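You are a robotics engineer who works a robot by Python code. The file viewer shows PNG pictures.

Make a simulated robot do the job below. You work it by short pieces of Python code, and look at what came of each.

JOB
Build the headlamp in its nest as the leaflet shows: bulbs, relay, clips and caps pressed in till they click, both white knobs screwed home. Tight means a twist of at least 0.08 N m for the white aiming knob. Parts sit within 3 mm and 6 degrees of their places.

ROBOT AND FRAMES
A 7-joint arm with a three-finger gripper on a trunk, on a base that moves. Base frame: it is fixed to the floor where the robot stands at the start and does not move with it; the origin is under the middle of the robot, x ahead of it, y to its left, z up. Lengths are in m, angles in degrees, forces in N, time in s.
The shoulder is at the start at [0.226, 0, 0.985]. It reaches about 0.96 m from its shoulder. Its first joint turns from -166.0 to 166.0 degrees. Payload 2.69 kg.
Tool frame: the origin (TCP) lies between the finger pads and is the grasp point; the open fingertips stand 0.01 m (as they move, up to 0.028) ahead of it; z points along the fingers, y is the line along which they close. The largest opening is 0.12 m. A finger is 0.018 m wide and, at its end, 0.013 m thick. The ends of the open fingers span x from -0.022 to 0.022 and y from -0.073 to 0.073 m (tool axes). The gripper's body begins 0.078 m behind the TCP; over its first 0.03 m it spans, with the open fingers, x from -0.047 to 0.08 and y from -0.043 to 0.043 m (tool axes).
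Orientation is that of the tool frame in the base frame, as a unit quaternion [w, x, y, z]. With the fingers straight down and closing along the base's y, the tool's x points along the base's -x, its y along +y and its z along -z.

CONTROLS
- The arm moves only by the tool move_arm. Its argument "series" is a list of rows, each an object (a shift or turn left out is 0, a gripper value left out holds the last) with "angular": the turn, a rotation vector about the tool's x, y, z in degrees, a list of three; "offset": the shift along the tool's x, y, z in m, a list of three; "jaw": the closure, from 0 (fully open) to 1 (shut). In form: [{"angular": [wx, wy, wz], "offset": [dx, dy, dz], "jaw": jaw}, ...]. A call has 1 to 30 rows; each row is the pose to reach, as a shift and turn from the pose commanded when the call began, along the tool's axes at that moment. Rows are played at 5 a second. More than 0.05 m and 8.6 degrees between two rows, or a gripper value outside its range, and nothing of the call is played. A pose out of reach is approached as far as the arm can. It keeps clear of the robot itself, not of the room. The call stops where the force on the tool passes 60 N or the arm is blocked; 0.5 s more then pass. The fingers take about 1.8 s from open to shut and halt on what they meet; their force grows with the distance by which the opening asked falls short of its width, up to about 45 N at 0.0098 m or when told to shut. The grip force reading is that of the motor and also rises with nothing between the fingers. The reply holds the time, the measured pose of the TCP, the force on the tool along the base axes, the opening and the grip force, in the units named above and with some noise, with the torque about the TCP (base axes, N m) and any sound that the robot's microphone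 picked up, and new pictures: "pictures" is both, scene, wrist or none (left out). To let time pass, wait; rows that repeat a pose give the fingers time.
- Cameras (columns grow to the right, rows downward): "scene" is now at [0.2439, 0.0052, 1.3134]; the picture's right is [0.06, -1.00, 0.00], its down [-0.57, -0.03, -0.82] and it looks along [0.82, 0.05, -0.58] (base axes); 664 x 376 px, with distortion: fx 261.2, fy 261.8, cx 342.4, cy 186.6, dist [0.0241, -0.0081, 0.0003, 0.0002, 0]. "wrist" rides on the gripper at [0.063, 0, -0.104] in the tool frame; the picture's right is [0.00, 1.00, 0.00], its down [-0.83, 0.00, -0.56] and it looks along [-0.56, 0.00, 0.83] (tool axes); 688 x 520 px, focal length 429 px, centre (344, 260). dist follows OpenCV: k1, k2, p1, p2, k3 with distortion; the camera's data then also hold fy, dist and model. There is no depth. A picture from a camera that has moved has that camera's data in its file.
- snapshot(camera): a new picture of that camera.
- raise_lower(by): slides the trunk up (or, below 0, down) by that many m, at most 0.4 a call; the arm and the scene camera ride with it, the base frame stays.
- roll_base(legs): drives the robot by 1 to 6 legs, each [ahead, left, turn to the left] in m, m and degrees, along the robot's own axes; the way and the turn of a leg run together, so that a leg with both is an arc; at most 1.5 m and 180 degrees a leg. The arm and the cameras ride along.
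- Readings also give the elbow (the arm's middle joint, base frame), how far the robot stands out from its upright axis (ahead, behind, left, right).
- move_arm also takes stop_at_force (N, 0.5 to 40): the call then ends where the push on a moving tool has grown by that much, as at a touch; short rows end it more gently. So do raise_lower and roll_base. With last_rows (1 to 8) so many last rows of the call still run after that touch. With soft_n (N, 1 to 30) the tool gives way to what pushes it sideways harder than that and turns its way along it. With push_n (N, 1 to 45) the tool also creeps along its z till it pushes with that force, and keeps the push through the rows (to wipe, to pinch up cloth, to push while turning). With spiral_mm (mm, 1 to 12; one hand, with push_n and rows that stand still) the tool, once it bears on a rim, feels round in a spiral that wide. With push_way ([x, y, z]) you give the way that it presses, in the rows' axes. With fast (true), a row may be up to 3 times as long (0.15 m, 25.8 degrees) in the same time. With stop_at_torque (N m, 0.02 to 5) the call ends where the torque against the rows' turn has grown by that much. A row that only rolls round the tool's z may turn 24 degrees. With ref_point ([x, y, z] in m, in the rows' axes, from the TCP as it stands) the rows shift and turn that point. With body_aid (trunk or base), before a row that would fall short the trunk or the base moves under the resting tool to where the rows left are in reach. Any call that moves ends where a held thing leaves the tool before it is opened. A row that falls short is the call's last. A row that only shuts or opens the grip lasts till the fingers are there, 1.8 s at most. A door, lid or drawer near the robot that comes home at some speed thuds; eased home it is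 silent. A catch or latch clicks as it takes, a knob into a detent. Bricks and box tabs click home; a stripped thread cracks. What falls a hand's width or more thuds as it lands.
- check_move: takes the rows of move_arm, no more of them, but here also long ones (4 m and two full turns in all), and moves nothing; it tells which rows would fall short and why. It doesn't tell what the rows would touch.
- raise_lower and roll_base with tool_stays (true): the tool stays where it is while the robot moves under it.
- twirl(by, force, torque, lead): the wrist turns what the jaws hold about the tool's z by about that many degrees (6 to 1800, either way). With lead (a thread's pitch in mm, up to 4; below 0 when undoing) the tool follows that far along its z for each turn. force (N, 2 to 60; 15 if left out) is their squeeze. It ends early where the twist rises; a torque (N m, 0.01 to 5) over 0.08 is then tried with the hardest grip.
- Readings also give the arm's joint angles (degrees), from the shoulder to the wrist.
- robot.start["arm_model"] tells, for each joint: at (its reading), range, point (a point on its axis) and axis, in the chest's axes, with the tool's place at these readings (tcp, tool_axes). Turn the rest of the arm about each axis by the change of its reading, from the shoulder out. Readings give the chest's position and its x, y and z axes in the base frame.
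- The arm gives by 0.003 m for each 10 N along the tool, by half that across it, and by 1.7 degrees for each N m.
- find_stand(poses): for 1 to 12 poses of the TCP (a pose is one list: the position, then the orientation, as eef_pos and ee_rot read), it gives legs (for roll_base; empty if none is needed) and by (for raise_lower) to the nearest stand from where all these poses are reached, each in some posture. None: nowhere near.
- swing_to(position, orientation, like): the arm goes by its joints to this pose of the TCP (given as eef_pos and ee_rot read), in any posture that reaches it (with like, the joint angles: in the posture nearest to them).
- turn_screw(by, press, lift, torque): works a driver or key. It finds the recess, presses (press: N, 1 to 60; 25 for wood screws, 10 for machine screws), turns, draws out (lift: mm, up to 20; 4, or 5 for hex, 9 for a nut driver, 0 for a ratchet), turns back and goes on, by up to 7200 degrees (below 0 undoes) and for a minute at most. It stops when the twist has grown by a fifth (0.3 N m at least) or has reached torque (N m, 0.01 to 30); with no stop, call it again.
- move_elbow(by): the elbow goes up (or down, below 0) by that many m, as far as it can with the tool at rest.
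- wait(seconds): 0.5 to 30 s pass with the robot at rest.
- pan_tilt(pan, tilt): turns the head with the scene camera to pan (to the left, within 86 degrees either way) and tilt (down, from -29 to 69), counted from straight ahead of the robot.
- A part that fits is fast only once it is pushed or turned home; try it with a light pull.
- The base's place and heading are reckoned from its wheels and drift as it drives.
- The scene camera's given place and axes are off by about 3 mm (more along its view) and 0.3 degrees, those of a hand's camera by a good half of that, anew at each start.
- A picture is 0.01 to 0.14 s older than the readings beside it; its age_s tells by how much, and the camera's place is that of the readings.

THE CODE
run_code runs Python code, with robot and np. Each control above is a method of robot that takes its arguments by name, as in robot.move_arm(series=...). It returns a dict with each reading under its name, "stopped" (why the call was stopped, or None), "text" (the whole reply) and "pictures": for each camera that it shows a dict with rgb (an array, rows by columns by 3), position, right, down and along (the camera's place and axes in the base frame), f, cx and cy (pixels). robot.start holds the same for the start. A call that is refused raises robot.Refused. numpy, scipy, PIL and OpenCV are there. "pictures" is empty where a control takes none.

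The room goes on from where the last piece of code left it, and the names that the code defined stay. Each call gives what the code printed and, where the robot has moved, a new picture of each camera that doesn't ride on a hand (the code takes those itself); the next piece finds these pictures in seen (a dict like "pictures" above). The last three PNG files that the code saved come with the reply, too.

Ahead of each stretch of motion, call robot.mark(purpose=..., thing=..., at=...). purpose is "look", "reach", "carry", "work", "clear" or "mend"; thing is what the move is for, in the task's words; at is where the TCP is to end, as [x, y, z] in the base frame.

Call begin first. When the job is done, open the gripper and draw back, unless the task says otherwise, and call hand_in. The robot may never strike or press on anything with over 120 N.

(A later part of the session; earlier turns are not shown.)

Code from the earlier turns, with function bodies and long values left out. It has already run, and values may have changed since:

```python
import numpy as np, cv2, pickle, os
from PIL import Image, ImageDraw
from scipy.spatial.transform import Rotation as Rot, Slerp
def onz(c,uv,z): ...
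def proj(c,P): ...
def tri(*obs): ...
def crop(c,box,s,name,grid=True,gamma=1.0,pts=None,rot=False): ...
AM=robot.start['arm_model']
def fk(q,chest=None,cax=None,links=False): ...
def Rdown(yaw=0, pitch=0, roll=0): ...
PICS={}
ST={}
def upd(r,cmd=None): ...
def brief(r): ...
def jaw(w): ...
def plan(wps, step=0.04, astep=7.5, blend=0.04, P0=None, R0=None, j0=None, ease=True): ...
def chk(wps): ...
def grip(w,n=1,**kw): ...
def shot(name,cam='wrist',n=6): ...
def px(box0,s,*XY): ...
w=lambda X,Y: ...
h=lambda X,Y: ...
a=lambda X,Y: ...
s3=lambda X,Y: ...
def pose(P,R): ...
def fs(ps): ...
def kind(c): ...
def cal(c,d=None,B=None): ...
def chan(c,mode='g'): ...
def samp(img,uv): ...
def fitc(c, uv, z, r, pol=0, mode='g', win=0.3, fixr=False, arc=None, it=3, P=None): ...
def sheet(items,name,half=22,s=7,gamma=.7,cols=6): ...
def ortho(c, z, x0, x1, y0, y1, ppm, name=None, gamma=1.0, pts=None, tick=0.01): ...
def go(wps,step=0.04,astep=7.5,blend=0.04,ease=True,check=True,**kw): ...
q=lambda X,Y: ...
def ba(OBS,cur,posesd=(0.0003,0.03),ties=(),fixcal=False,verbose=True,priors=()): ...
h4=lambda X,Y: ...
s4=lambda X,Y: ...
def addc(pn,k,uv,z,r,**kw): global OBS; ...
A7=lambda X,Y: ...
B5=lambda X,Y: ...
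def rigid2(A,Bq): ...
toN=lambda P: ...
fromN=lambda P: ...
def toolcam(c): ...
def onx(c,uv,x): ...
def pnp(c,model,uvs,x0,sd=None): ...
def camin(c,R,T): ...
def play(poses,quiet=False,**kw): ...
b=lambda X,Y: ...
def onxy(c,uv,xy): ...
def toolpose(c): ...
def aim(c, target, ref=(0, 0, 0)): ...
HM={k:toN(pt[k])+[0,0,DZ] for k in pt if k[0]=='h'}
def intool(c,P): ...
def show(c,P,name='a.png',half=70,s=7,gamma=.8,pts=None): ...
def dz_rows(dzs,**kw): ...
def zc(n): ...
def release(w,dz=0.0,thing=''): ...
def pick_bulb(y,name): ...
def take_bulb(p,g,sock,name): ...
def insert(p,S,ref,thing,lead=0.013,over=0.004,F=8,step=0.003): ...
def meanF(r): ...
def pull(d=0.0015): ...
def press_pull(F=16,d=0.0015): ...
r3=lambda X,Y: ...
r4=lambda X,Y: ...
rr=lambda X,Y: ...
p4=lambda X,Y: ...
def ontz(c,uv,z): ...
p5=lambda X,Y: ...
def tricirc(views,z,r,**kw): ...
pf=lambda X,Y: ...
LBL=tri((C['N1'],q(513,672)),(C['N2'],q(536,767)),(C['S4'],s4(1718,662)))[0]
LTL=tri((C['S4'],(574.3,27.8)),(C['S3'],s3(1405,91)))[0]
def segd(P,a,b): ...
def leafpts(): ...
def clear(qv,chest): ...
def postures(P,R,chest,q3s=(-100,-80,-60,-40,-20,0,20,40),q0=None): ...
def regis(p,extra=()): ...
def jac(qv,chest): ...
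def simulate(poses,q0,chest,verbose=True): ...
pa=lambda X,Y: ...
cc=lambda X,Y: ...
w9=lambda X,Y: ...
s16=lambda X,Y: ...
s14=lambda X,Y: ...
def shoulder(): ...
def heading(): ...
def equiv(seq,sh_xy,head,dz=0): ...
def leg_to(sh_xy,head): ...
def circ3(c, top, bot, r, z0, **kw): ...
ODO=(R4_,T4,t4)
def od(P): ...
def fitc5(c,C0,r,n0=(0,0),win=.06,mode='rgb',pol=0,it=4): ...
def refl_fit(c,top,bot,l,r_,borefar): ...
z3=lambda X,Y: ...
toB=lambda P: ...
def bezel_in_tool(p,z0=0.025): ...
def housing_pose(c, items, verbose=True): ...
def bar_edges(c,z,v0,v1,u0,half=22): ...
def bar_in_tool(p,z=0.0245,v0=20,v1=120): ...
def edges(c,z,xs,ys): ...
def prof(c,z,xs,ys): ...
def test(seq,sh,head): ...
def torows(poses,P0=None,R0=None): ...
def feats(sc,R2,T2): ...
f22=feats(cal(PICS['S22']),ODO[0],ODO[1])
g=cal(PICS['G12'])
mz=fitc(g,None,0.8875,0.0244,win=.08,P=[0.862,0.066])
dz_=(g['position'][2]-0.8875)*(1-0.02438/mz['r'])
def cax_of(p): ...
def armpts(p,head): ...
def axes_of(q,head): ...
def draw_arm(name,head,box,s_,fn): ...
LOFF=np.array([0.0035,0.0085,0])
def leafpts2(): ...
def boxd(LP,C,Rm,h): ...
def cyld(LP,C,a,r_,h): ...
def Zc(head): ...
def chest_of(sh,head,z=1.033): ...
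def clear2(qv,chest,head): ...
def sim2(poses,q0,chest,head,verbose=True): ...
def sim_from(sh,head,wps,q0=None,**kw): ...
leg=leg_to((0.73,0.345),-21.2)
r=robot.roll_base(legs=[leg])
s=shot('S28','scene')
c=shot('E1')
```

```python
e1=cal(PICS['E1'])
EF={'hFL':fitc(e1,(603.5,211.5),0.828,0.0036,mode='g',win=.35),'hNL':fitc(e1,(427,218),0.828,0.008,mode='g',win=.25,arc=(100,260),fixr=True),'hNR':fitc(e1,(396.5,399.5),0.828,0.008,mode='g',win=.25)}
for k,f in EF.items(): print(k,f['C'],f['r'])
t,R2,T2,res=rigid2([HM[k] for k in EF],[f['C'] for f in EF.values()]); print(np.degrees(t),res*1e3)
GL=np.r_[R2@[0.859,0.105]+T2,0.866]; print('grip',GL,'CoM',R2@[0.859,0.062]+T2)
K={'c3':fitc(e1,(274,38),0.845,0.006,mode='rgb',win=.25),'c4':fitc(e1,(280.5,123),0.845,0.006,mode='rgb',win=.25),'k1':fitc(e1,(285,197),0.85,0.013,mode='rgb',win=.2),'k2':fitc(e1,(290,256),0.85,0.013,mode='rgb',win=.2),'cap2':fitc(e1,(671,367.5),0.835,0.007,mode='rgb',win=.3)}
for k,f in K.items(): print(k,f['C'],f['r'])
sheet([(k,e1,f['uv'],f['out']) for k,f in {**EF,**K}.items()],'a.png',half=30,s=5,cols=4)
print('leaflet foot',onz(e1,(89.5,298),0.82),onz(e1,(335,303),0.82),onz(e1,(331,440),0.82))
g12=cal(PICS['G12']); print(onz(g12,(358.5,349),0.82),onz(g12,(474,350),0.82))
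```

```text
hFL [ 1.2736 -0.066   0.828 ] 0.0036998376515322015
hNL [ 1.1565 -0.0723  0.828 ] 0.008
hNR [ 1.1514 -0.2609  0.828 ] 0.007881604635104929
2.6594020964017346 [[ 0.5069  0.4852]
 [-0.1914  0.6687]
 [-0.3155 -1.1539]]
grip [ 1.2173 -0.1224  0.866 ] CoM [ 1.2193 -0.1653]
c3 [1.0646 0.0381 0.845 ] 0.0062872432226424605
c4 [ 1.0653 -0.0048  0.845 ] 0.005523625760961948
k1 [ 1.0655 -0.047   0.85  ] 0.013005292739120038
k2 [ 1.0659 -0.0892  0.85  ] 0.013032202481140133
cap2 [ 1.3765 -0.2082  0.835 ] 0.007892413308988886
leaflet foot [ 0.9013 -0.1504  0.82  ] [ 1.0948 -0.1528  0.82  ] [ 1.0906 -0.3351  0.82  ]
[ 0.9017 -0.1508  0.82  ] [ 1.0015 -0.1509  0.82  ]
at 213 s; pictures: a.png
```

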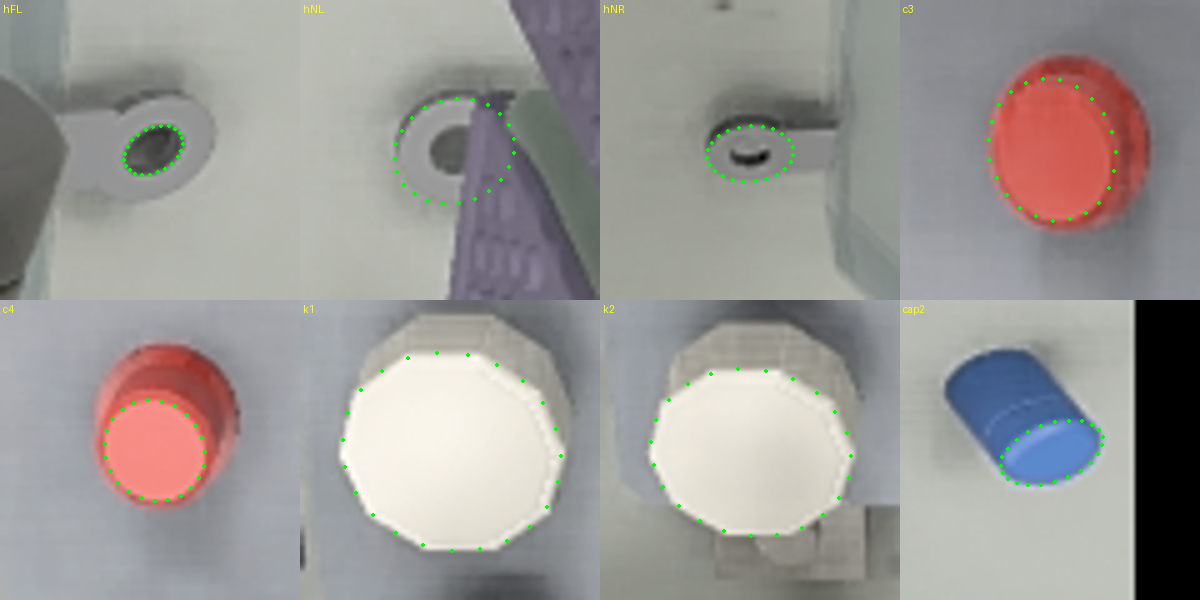

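```python
LOFF=np.array([0.005,0.008,0])
Rl=Rdown(-87.3)
wps=[((1.205,-0.095,0.95),Rl,jaw(0.066)),((GL[0],GL[1],0.915),None,None),((GL[0],GL[1],0.895),None,None)]
sim2(plan(wps),ST['q'],ST['chest'],heading())
robot.mark(purpose='reach',thing='lens',at=[float(x) for x in GL])
r=go(wps,step=0.035)
print(clear2(ST['q'],ST['chest'],heading()))
s=shot('S29','scene'); c=shot('E2'); crop(c,(0,0,688,520),2,'a.png',gamma=1.3)
```

```text
end q [  48.   98.  -87.   50.  -86.   97. -112.] elbow [0.891 0.027 1.083] min clearance 0.044 fore at row 6 of 7 end 0.044 min elbow z 1.083
t 214.7 P [1.2165, -0.1228, 0.8938] ypr [-87.2   0.1  -0.1] F [-0.4, 0.2, 0.1] T [0.01, -0.06, 0.06] w 0.0658 g 0.1 q [48.6, 97.9, -87.6, 50.6, -85.5, 96.9, -111.5]  
   > joints allow a turn about the tool's z of: [280.0, -60.0]
(np.float64(0.04255131231870934), 'fore', array([0.8894, 0.0261, 1.0821]))
at 215 s; pictures: scene, a.png
```

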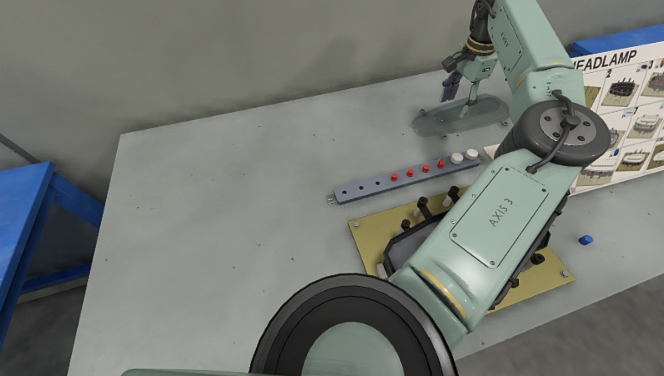

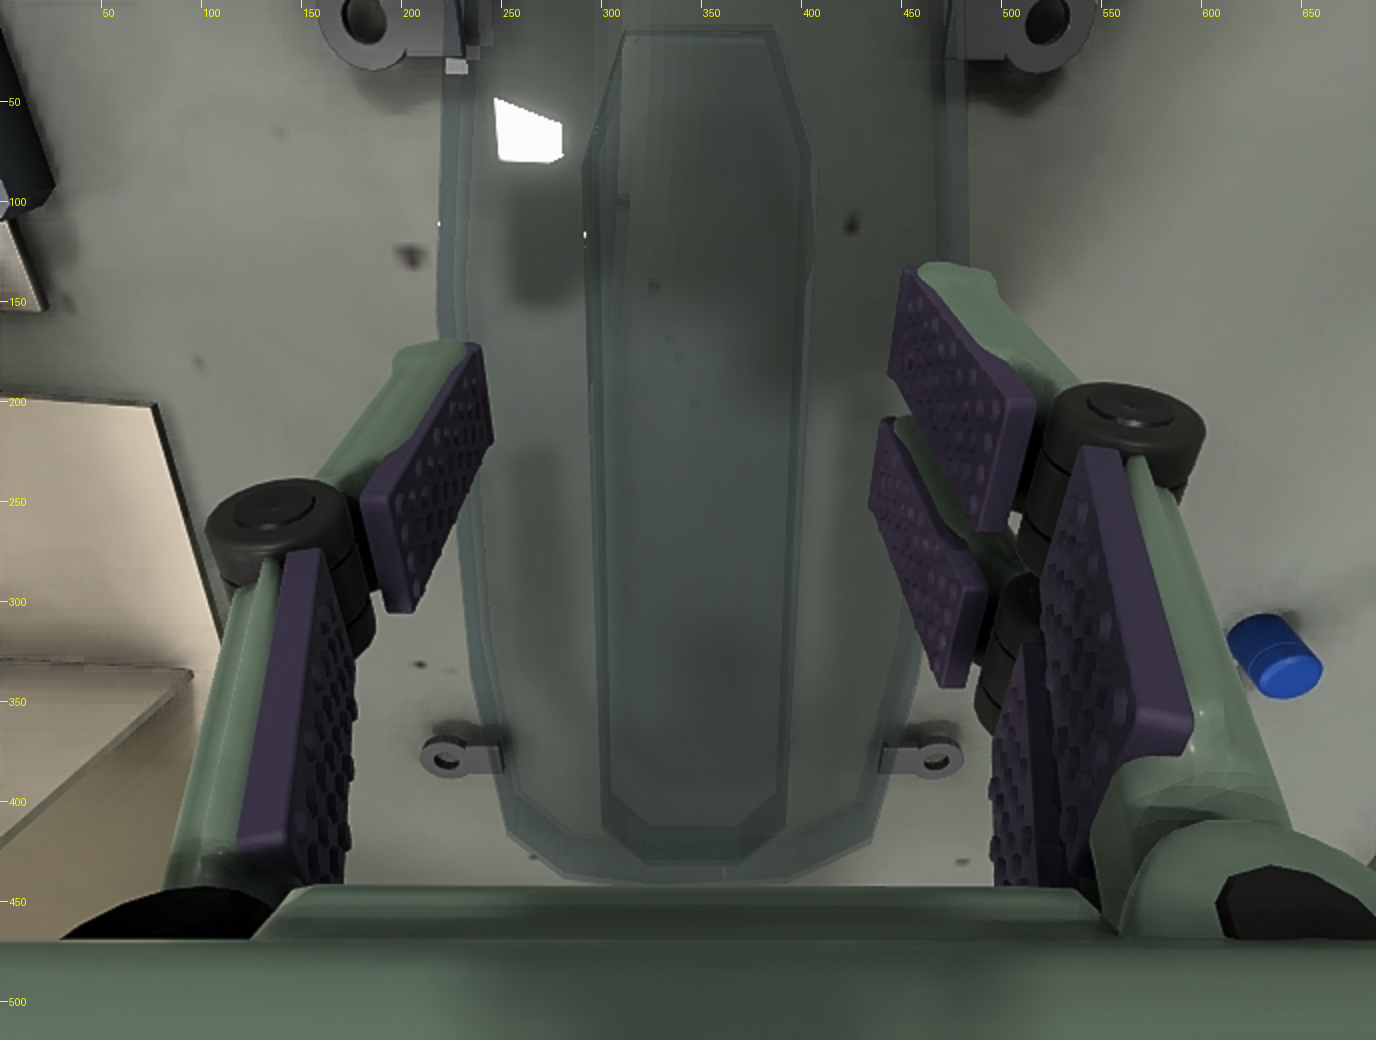

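```python
e2=cal(PICS['E2'])
def stretch(p,box,s_,fn,lo=None,hi=None,pts=None):
    a=p['rgb'].astype(float); sub=a[box[1]:box[3],box[0]:box[2]]; lo=np.percentile(sub,2) if lo is None else lo; hi=np.percentile(sub,97) if hi is None else hi
    return crop(np.clip((a-lo)/(hi-lo)*255,0,255).astype(np.uint8),box,s_,fn,pts=pts)
stretch(e2,(235,365,455,445),6,'a.png',70,160); stretch(e2,(270,0,430,130),7,'b.png',60,130)
def ears(c,uvs,z):
    return {k:fitc(c,uv,z,0.0036,mode='g',win=.35) for k,uv in uvs.items()}
EF={'hNL':fitc(e2,(181,9),0.828,0.008,win=.2,arc=(150,390)),'hFL':fitc(e2,(524,9),0.828,0.008,win=.2,arc=(150,390)),'hNR':fitc(e2,(223,379.5),0.828,0.008,win=.2,pol=0),'hFR':fitc(e2,(469,379.5),0.828,0.008,win=.2)}
for k,f in EF.items(): print(k,f['C'],f['r'])
t,R2,T2,res=rigid2([HM[k] for k in EF],[f['C'] for f in EF.values()]); print(np.degrees(t),res*1e3,R2@[0.859,0.105]+T2,toolpose(e2)[0])
sheet([(k,e2,f['uv'],f['out']) for k,f in EF.items()],'c.png',half=30,s=5,cols=4)
```

```text
hNL [ 1.1589 -0.0724  0.828 ] 0.007889727002490094
hFL [ 1.2752 -0.0664  0.828 ] 0.007960088429864079
hNR [ 1.1539 -0.2607  0.828 ] 0.007920026707867853
hFR [ 1.2968 -0.2531  0.828 ] 0.007903715338402804
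2.711623569594844 [[-0.8491  1.0914]
 [ 0.6678  1.2841]
 [-0.8993 -1.0941]
 [ 1.0807 -1.2814]] [ 1.2191 -0.1221] [ 1.2172 -0.122   0.8929]
at 215 s; pictures: a.png, b.png, c.png
```

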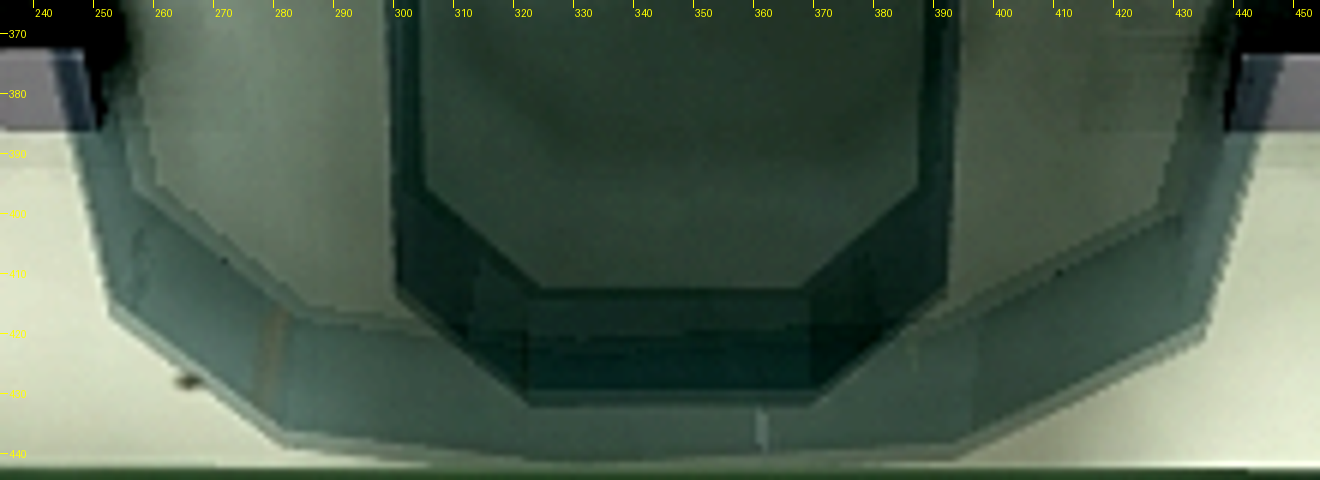

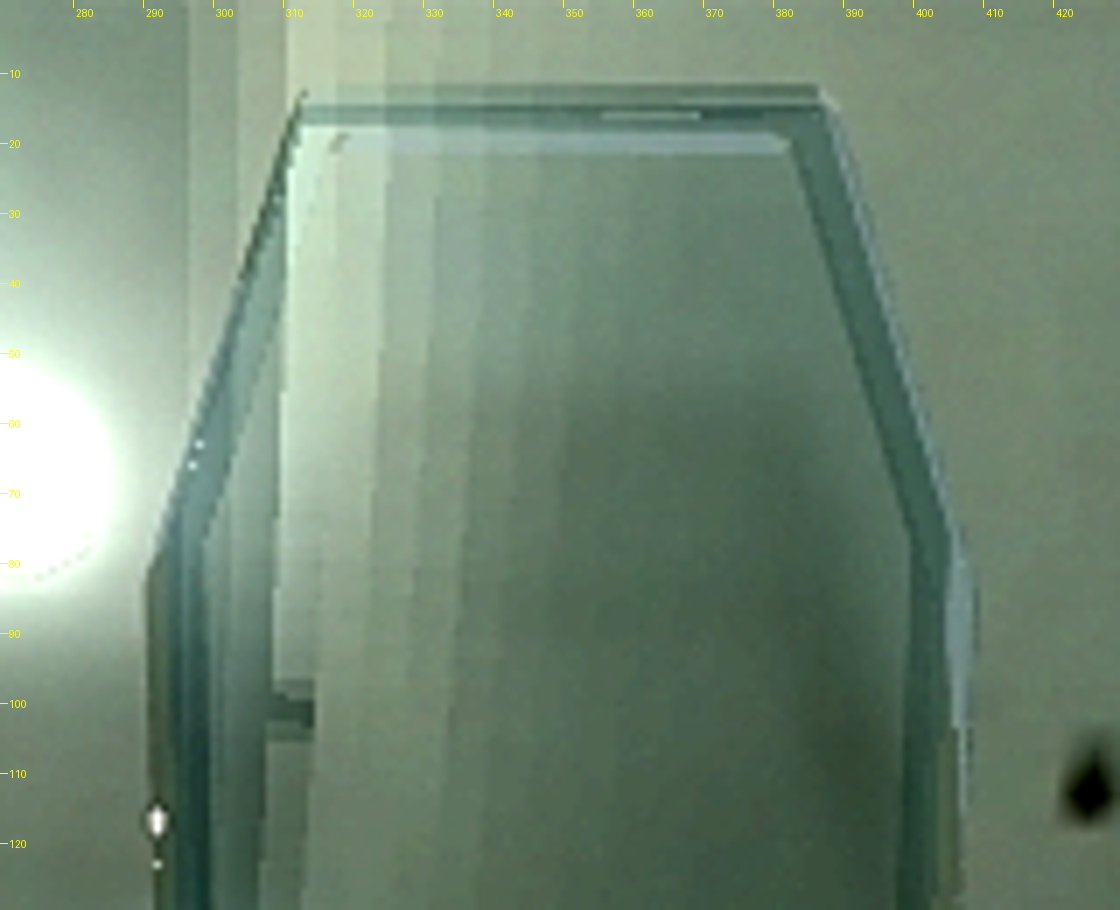

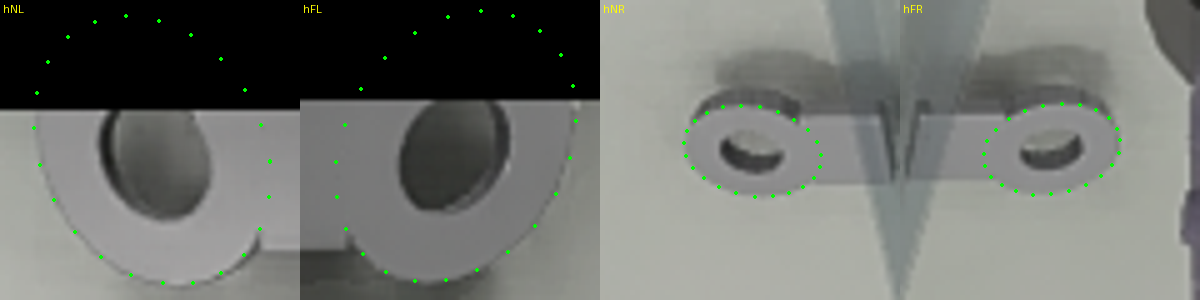

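```python
zt=0.8165  # table in this picture's frame, from the ears' scale
for b_uv,t_uv in[((283.5,417.5),(282,439)),((257.5,396.5),(253,417.5)),((430.5,400),(435,420))]:
    B=onz(e2,b_uv,zt); print('deck',onxy(e2,t_uv,B),B)
for zd in(0.831,0.833,0.835):
    B=onz(e2,(323,414),zd); print(zd,'boss top',onxy(e2,(322.5,432),B))
e1=cal(PICS['E1'])
stretch(e1,(400,380,500,445),12,'a.png',70,170)
P_,e=tri((e2,(322.5,432)),(e1,(460,431.5))); print(P_,e)
P_,e=tri((e2,(300.5,413.5)),(e1,(450,411))); print(P_,e)
P_,e=tri((e2,(282,439)),(e1,(431,437))); print(P_,e)
P_,e=tri((e2,(253,417.5)),(e1,(413,421))); print(P_,e)
Tp,Rp=toolpose(e2)
for v,(ul,ur) in{85:(290,408.5),200:(294,403.5),400:(300,392.5)}.items():
    print(v,[np.round(Rp.T@(onz(e2,(u,v),0.845)-Tp),4) for u in(ul,ur)])
```

```text
deck [ 1.1876 -0.3101  0.8324] [ 1.1867 -0.31    0.8165]
deck [ 1.1703 -0.2892  0.8322] [ 1.1704 -0.2892  0.8165]
deck [ 1.2826 -0.2862  0.8315] [ 1.2823 -0.2863  0.8165]
0.831 boss top [ 1.2134 -0.2849  0.8434]
0.833 boss top [ 1.2134 -0.2822  0.8452]
0.835 boss top [ 1.2134 -0.2795  0.8471]
[ 1.2134 -0.2949  0.8365] [0.24, 0.16]
[ 1.2001 -0.2688  0.8381] [7.36, 4.7]
[ 1.1878 -0.3074  0.834 ] [0.09, 0.06]
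[ 1.1696 -0.2921  0.8287] [1.93, 1.26]
85 [array([ 0.0316, -0.0181,  0.0479]), array([0.0316, 0.0216, 0.0478])]
200 [array([-0.0108, -0.0195,  0.048 ]), array([-0.0107,  0.0232,  0.0479])]
400 [array([-0.1312, -0.024 ,  0.0482]), array([-0.1311,  0.0265,  0.0481])]
at 215 s; pictures: a.png
```

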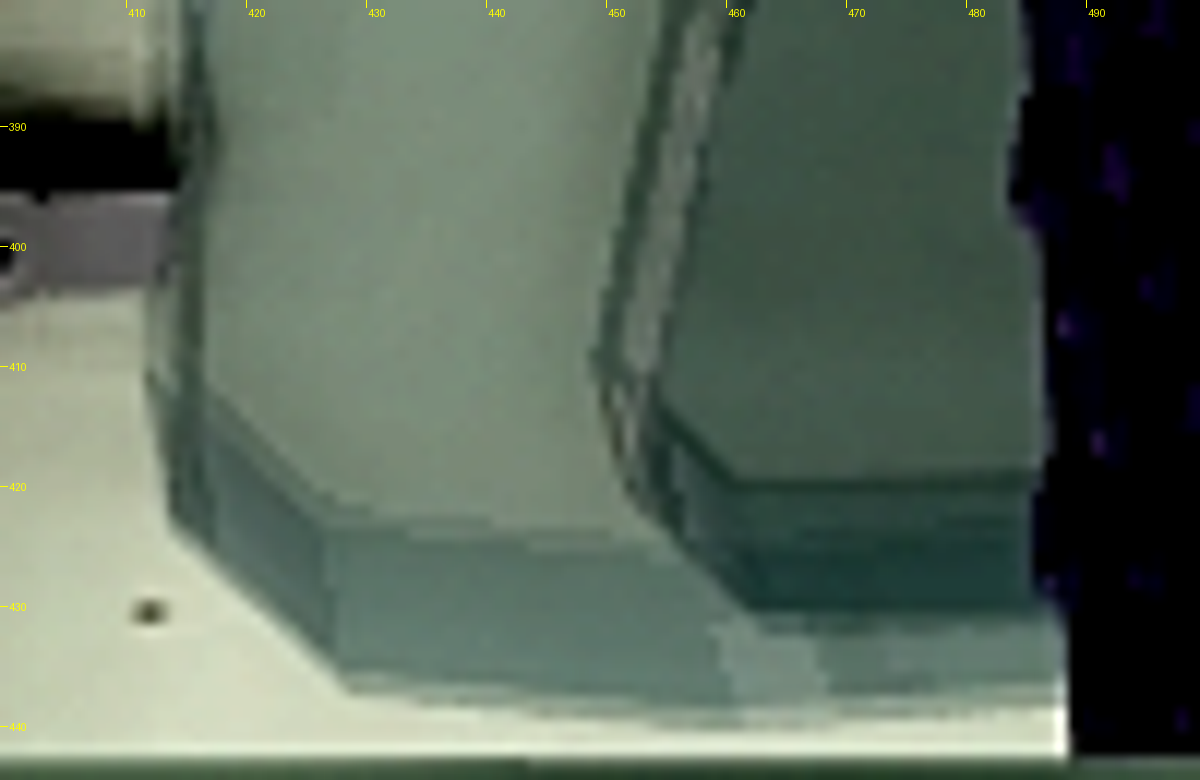

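```python
tgt=Tp+Rp@[0.003,0.0018,0]; tgt[2]=0.8657; Pg=aim(e2,tgt); print(Pg)
robot.mark(purpose='reach',thing='lens',at=[float(x) for x in Pg])
r=play([(Pg+[0,0,0.02],ST['cR'],jaw(0.062)),(Pg+[0,0,0.01],ST['cR'],jaw(0.057)),(Pg+[0,0,0.003],ST['cR'],jaw(0.053)),(Pg,ST['cR'],jaw(0.052))])
c=shot('E3')
r=grip(0.033)
c=shot('E4'); crop(c,(0,0,688,520),2,'a.png',gamma=1.3)
```

```text
[ 1.2189 -0.1193  0.8678]
t 216.4 P [1.2193, -0.1189, 0.8666] ypr [-87.2   0.1  -0.1] F [0.1, 0.2, 0.3] T [-0.01, 0.0, 0.01] w 0.0526 g 0.4 q [48.8, 95.9, -88.5, 52.2, -86.4, 94.8, -110.3]  
   > joints allow a turn about the tool's z of: [280.0, -60.0]
t 217.3 P [1.2193, -0.1189, 0.8668] ypr [-87.2   0.2  -0.2] F [0.2, -0.5, 0.2] T [0.08, 0.01, -0.06] w 0.0426 g 40.1 q [48.8, 96.0, -88.6, 52.2, -86.4, 94.9, -110.3]  
   > mean force: [0.04, 0.1, 0.12]
   > joints allow a turn about the tool's z of: [280.0, -60.0]
at 217 s; pictures: scene, a.png
```

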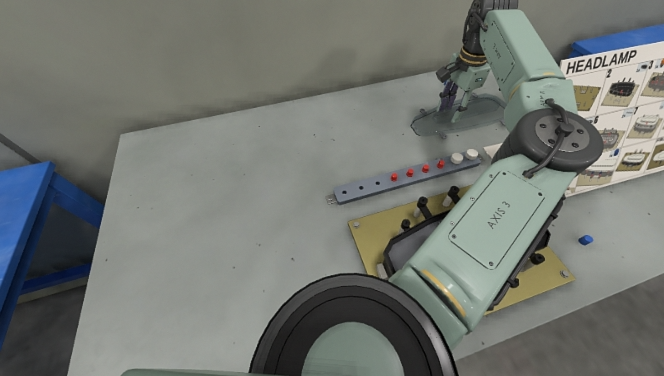

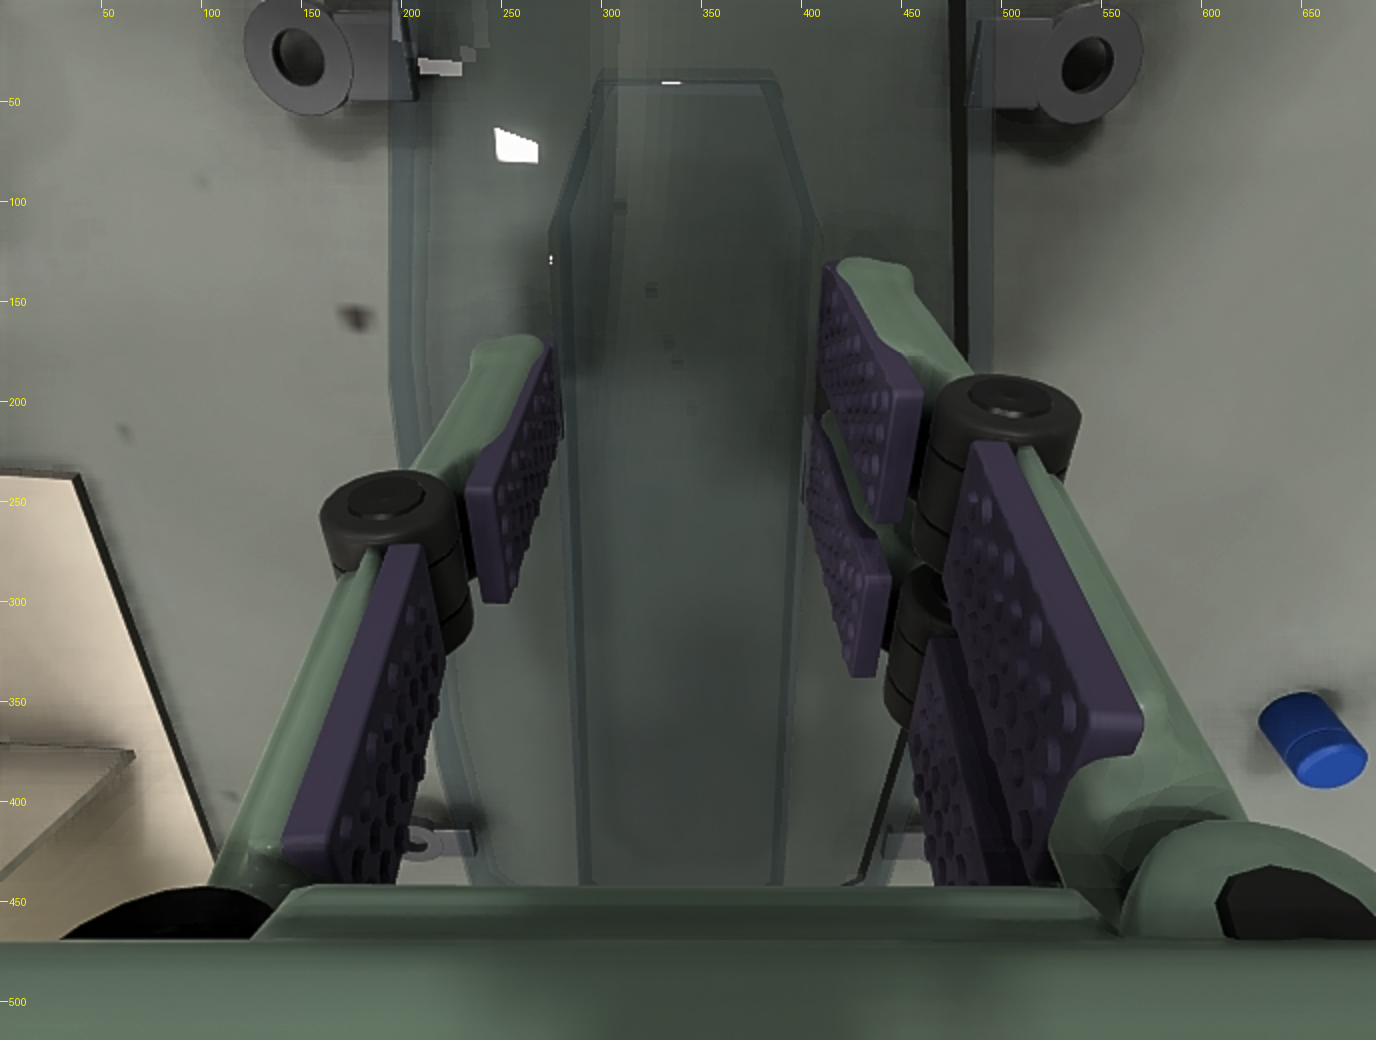

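```python
P=ST['cP'].copy()
robot.mark(purpose='carry',thing='lens',at=[0.864,0.117,0.932])
wps=[(P+[0,0.002,0.05],None,None),((1.205,0.0,0.965),Rdown(-88),None),((1.16,0.10,0.975),Rdown(-89),None)]
sim2(plan(wps),ST['q'],ST['chest'],heading())
r=go(wps,step=0.035,blend=0.03)
print(meanF(r))
c=shot('E5'); s=shot('S30','scene'); crop(c,(0,0,688,520),2,'a.png',gamma=1.3)
for sh in[(0.60,0.38),(0.63,0.38),(0.58,0.33),(0.62,0.42)]:
    o=sim_from(sh,-21.3,[((0.864,0.117,0.96),Rdown(-90),None),((1.066,-0.047,0.92),None,None),((1.066,-0.047,0.872),None,None)])
    o=sim_from(sh,-21.3,[((0.864,0.117,0.96),Rdown(-90),None),((1.066,-0.089,0.92),None,None),((1.066,-0.089,0.872),None,None)])
```

```text
end q [ 60. 105. -77.  98. -73. 101. -71.] elbow [0.817 0.012 1.134] min clearance 0.045 fore at row 0 of 9 end 0.162 min elbow z 1.08
t 219.8 P [1.1603, 0.1014, 0.9753] ypr [-88.9   0.2  -0.1] F [0.0, -0.7, -1.4] T [0.07, 0.01, -0.01] w 0.0426 g 40.1 q [60.2, 105.5, -76.9, 98.2, -72.6, 100.3, -71.0]  
   > joints allow a turn about the tool's z of: [250.0, -100.0]
[ 0.  -0.7 -1.4]
(0.6, 0.38) start [1.027 0.133 0.976] end q [ 55.  96. -86.  68. -86.  95. -98.] elbow [0.717 0.04  1.071] min clearance 0.055 grip at row 12 of 13 end 0.055 min elbow z 1.071
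(0.6, 0.38) start [1.027 0.133 0.976] end q [  53.   96.  -87.   57.  -87.   96. -106.] elbow [0.732 0.045 1.07 ] min clearance 0.013 grip at row 13 of 14 end 0.013 min elbow z 1.07
(0.63, 0.38) start [1.057 0.133 0.976] end q [ 61.  95. -85.  75. -86.  96. -97.] elbow [0.715 0.03  1.069] min clearance 0.055 grip at row 13 of 14 end 0.055 min elbow z 1.069
(0.63, 0.38) start [1.057 0.133 0.976] end q [  59.   95.  -86.   65.  -87.   96. -104.] elbow [0.728 0.034 1.068] min clearance 0.013 grip at row 14 of 15 end 0.013 min elbow z 1.068
(0.58, 0.33) start [1.007 0.083 0.976] end q [ 53.  96. -87.  73. -85.  95. -91.] elbow [ 0.708 -0.006  1.075] min clearance 0.055 grip at row 12 of 13 end 0.055 min elbow z 1.075
(0.58, 0.33) start [1.007 0.083 0.976] end q [ 52.  96. -87.  65. -86.  95. -98.] elbow [ 0.716 -0.003  1.073] min clearance 0.013 grip at row 13 of 14 end 0.013 min elbow z 1.073
(0.62, 0.42) start [1.047 0.173 0.976] end q [  57.   95.  -86.   63.  -87.   96. -104.] elbow [0.728 0.077 1.068] min clearance 0.055 grip at row 13 of 14 end 0.055 min elbow z 1.068
(0.62, 0.42) start [1.047 0.173 0.976] end q [  53.   95.  -86.   51.  -88.   96. -113.] elbow [0.751 0.085 1.068] min clearance 0.013 grip at row 14 of 15 end 0.013 min elbow z 1.068
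at 220 s; pictures: scene, a.png
```

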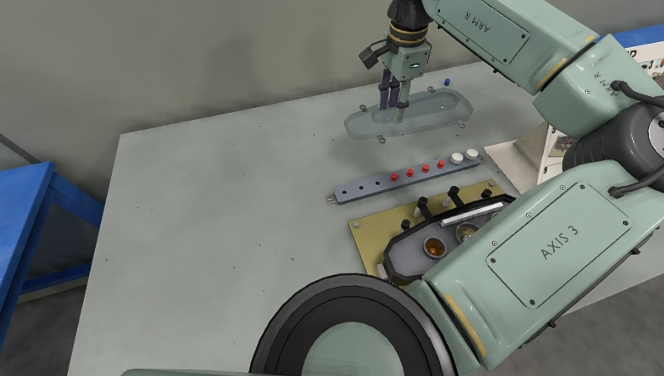

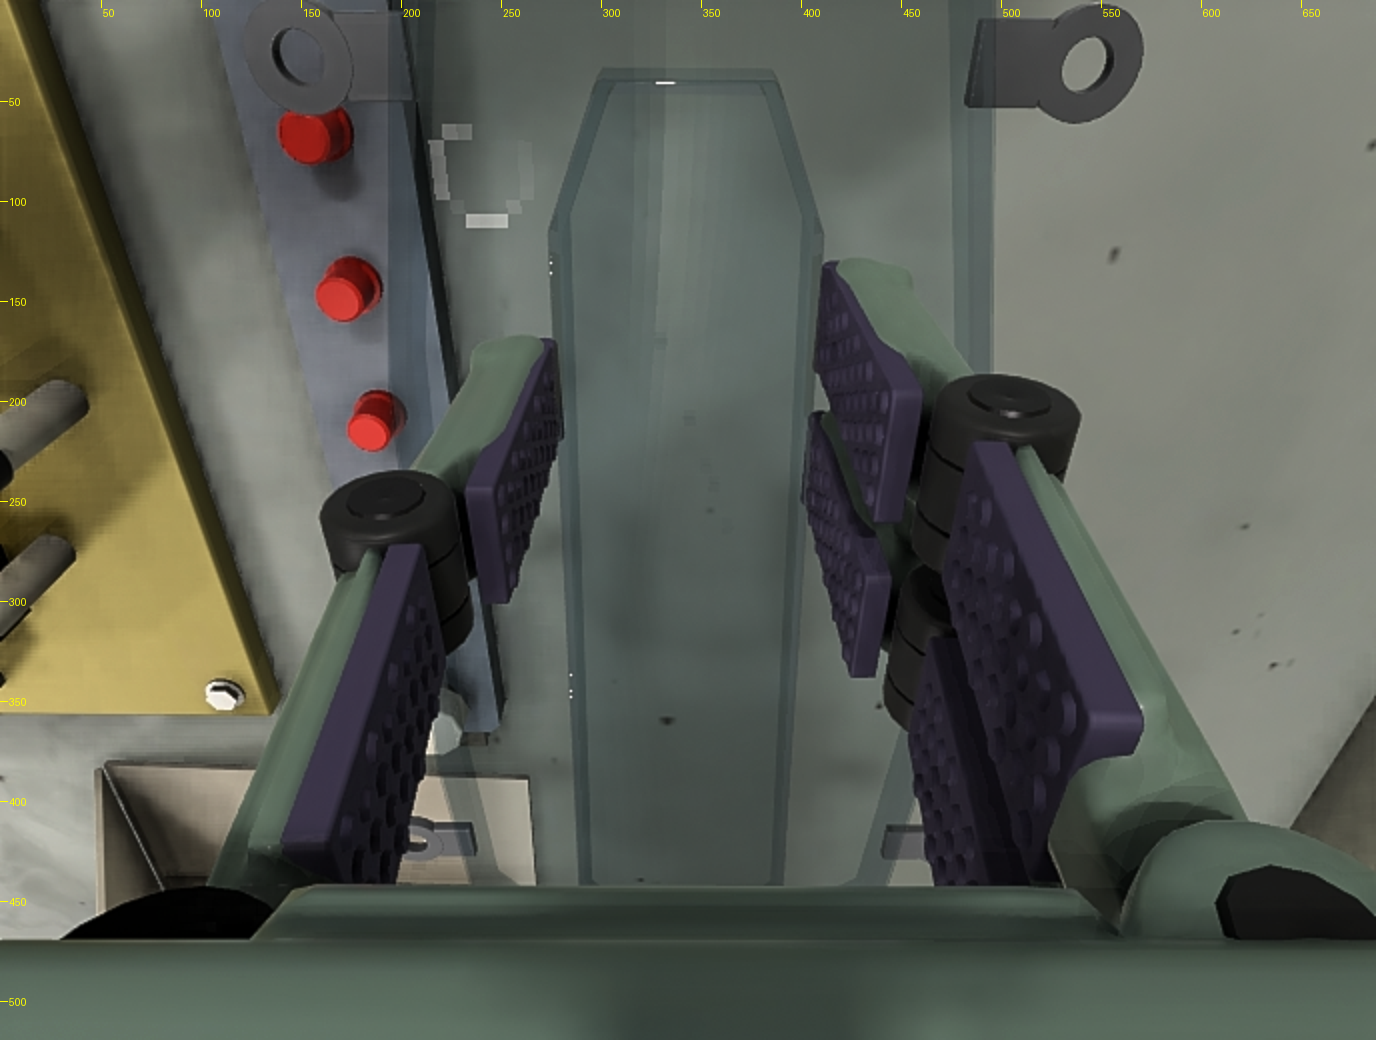

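```python
def lens_in_tool(p,z=0.040,show_=None):
    tc=toolcam(p)
    F={'hNL':fitc(tc,(149,28),z,0.0036,mode='rgb',win=.25),'hFL':fitc(tc,(543.5,32),z,0.0036,mode='rgb',win=.25),
       'oNL':fitc(tc,(149,28),z,0.008,mode='rgb',win=.12,arc=(100,330)),'oFL':fitc(tc,(543.5,32),z,0.008,mode='rgb',win=.12,arc=(30,260)),
       'hNR':fitc(tc,(207,419),z,0.008,mode='rgb',win=.15,arc=(10,170),fixr=True)}
    for k,f in F.items(): print(k,f['C'],round(f['r'],5),round(f['res'],2))
    if show_: sheet([(k,tc,f['uv'],f['out']) for k,f in F.items()],show_,half=36,s=4,cols=5)
    return F
F5=lens_in_tool(PICS['E5'],show_='a.png'); print(np.linalg.norm(F5['oNL']['C']-F5['oFL']['C']),np.linalg.norm(F5['oNL']['C']-F5['hNR']['C']),np.linalg.norm(HM['hNL']-HM['hNR']))
stretch(PICS['E5'],(190,395,250,440),14,'b.png',40,170); stretch(PICS['E4'],(190,395,250,440),14,'c.png',40,170)
leg=leg_to((0.61,0.37),heading()); leg[2]=0.; print(leg)
r=robot.roll_base(legs=[leg]); upd(r); brief(r); print(r['robot x, y, heading'],shoulder(),heading())
s=shot('S31','scene'); c=shot('E6')
```

```text
hNL [ 0.0494 -0.0573  0.04  ] 0.00372 0.07
hFL [0.0488 0.0589 0.04  ] 0.00325 0.27
oNL [ 0.0493 -0.0574  0.04  ] 0.0078 0.05
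oFL [0.0486 0.0596 0.04  ] 0.0079 0.09
hNR [-0.134  -0.0723  0.04  ] 0.008 0.12
0.11693710549189601 0.1839417181339862 0.19050207014213652
[-0.12870068009510324, -0.024309742842204433, 0.0]
t 221.3 P [1.0338, 0.1246, 0.975] ypr [-88.9   0.2  -0.1] F [0.1, 0.0, -1.5] T [0.06, -0.03, -0.02] w 0.0426 g 39.5 q [60.2, 105.6, -76.9, 98.1, -72.6, 100.3, -71.0]  
[0.3931, 0.4539, -21.6] [0.6051 0.3715 1.032 ] -21.235375519936678
at 221 s; pictures: scene, a.png, b.png, c.png
```

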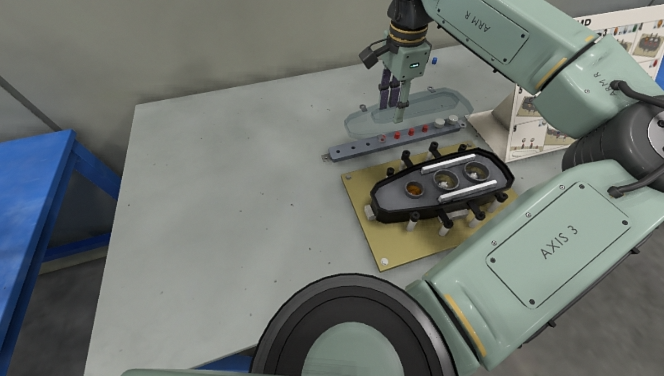

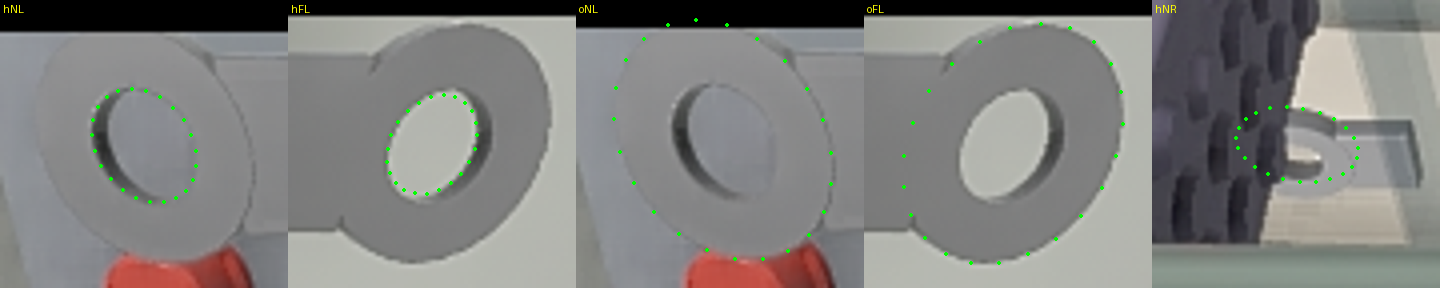

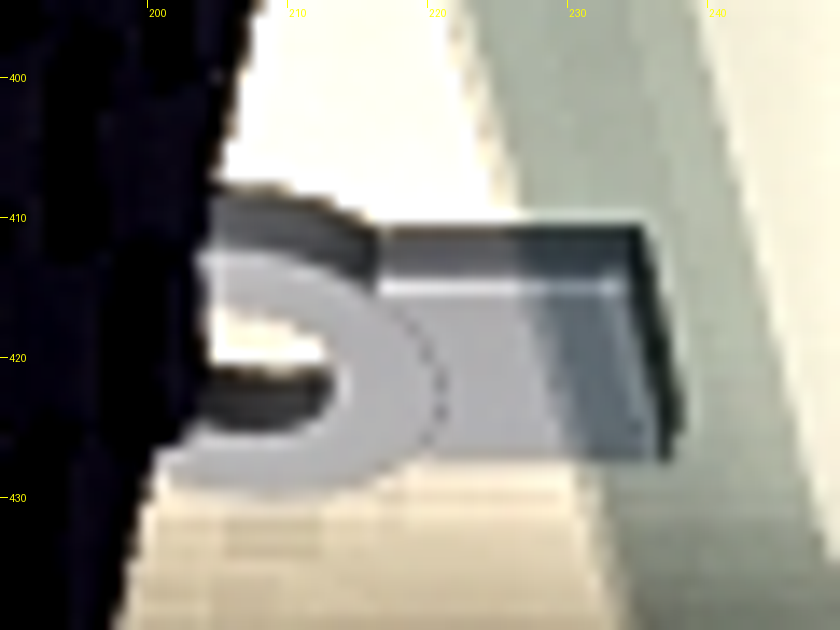

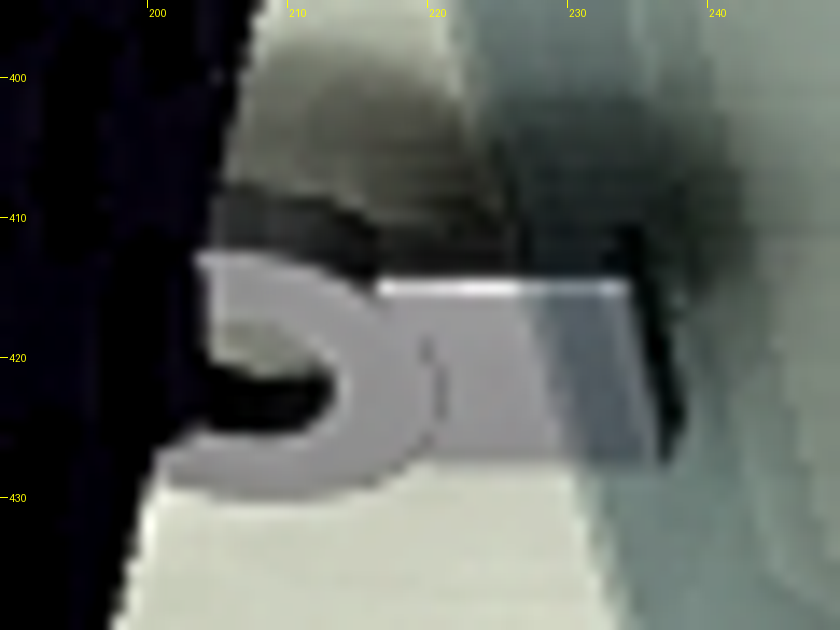

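```python
tc=toolcam(PICS['E5'])
EM=[np.r_[HM[k][:2],0.892] for k in('hNL','hFL','hNR')]
R0=Rdown(-90).T; T0=np.array([0.049,0.001,0.0405])-R0@(EM[0]+EM[1])/2
Rle,Tle,e=pnp(tc,EM,[F5['oNL']['uv'],F5['oFL']['uv'],(207.1,421.2)],(R0,T0)); print(e,Rot.from_matrix(Rle@R0.T).as_rotvec(degrees=True))
for k in('hNL','hFL','hNR','hFR'): print(k,Rle@np.r_[HM[k][:2],0.892]+Tle)
# level assumption
for z in (0.040,0.041,0.042):
    pts=[onz(tc,uv,z) for uv in(F5['oNL']['uv'],F5['oFL']['uv'],(207.1,421.2))]; print(z,np.round(pts,4).tolist(),np.linalg.norm(pts[0]-pts[1]).round(4),np.linalg.norm(pts[0]-pts[2]).round(4),np.linalg.norm(pts[1]-pts[2]).round(4))
print(np.linalg.norm(EM[0]-EM[1]),np.linalg.norm(EM[0]-EM[2]),np.linalg.norm(EM[1]-EM[2]))
f31=feats(cal(PICS['S31']),ODO[0],ODO[1])
for k in f22: print(k,f31[k],(f31[k]-f22[k])[:2]*1e3)
crop(PICS['E6'],(0,0,688,520),2,'a.png',gamma=.8)
```

```text
[ 0.0416  0.1234  0.0336 -0.1038 -0.1377 -0.0391] [0.7412 0.4995 0.6919]
hNL [ 0.0492 -0.0576  0.0405]
hFL [0.0484 0.0604 0.0421]
hNR [-0.1406 -0.0739  0.042 ]
hFR [-0.1418  0.0711  0.0439]
0.04 [[0.0493, -0.0574, 0.04], [0.0486, 0.0596, 0.04], [-0.1378, -0.0728, 0.04]] 0.1169 0.1877 0.2286
0.041 [[0.0492, -0.0578, 0.041], [0.0485, 0.06, 0.041], [-0.1392, -0.0733, 0.041]] 0.1178 0.1891 0.2302
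0.042 [[0.0491, -0.0582, 0.042], [0.0484, 0.0604, 0.042], [-0.1406, -0.0738, 0.042]] 0.1186 0.1904 0.2318
0.11802105438962746 0.1905020650956972 0.23188577032975083
s [0.8641 0.139  0.8875] [1.2 1.6]
m [0.8648 0.0641 0.8875] [2.  1.6]
r1 [1.0616 0.2476 0.8315] [1.1555 2.8092]
r2 [1.0617 0.2052 0.8315] [0.9383 1.8556]
r3 [1.0621 0.164  0.8315] [0.2889 2.7967]
at 221 s; pictures: a.png
```

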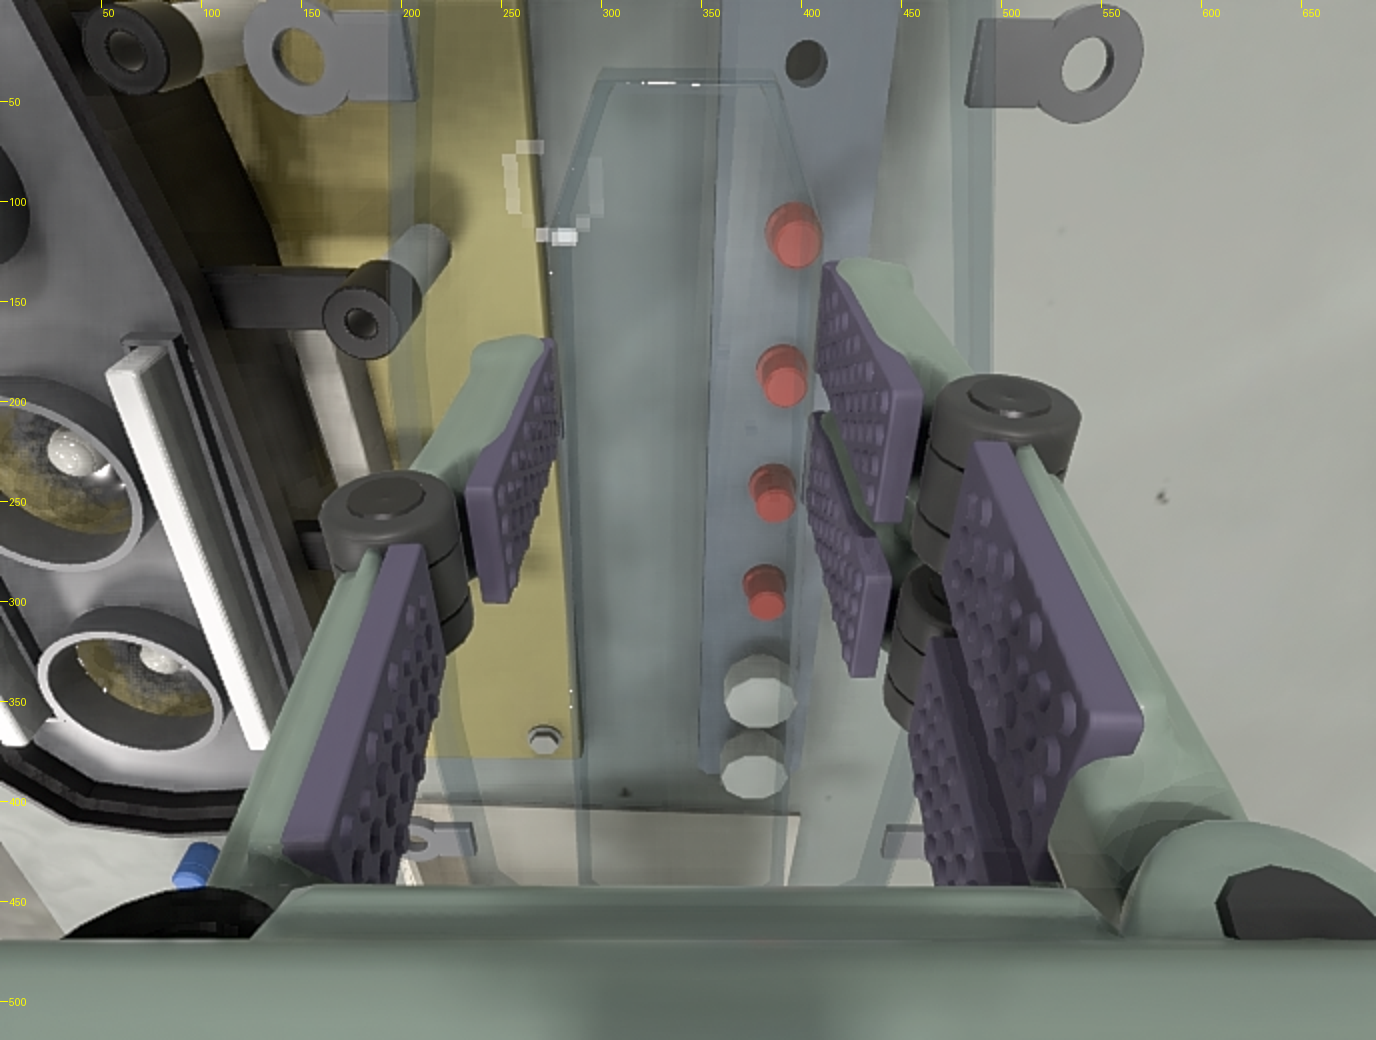

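```python
e6=cal(PICS['E6'])
fa=fitc(e6,(62,25),0.889,0.008,mode='rgb',win=.2); fb=fitc(e6,(180,161),0.889,0.009,mode='rgb',win=.2)
print(fa['C']-od(HM['hFL']),fb['C']-od(HM['hKL']))
ODO=(ODO[0],ODO[1]+np.array([0.0008,0.0021]),ODO[2])
LT={'hNL':np.array([0.0492,-0.0579,0.0413]),'hFL':np.array([0.0485,0.0601,0.0413]),'hNR':np.array([-0.1405,-0.0738,0.0419])}
Rn=Rdown(-90); A_=[Rn@v for v in LT.values()]; B_=[od(HM[k]) for k in LT]
t,R2,T2,res=rigid2(A_,B_); print(np.degrees(t),T2,res*1e3)
Rs=Rdown(-90+np.degrees(t)); Ps=np.r_[T2,0.9335]
robot.mark(purpose='carry',thing='lens',at=[float(x) for x in Ps])
wps=[((Ps[0]+0.005,Ps[1],0.975),Rs,None),((Ps[0],Ps[1],0.949),Rs,None)]
r=go(wps,step=0.035,blend=0.02)
c=shot('E7'); s=shot('S32','scene'); crop(c,(0,0,688,520),2,'a.png',gamma=.7); crop(s,(350,110,550,260),6,'b.png',gamma=.7)
```

```text
[0.0007 0.0034 0.0001] [0.0007 0.0034 0.0002]
0.7261638496261861 [0.8633 0.1181] [[-0.0294 -0.0096]
 [-0.0476 -0.1105]
 [ 0.077   0.1201]]
t 223.2 P [0.8635, 0.1186, 0.9492] ypr [-89.4  -0.1  -0.1] F [0.6, -0.3, -1.0] T [0.09, 0.03, -0.01] w 0.0426 g 39.6 q [89.0, 103.3, -70.8, 125.5, -67.9, 97.4, -71.6]  
   > joints allow a turn about the tool's z of: [50.0, -100.0]
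at 223 s; pictures: scene, a.png, b.png
```

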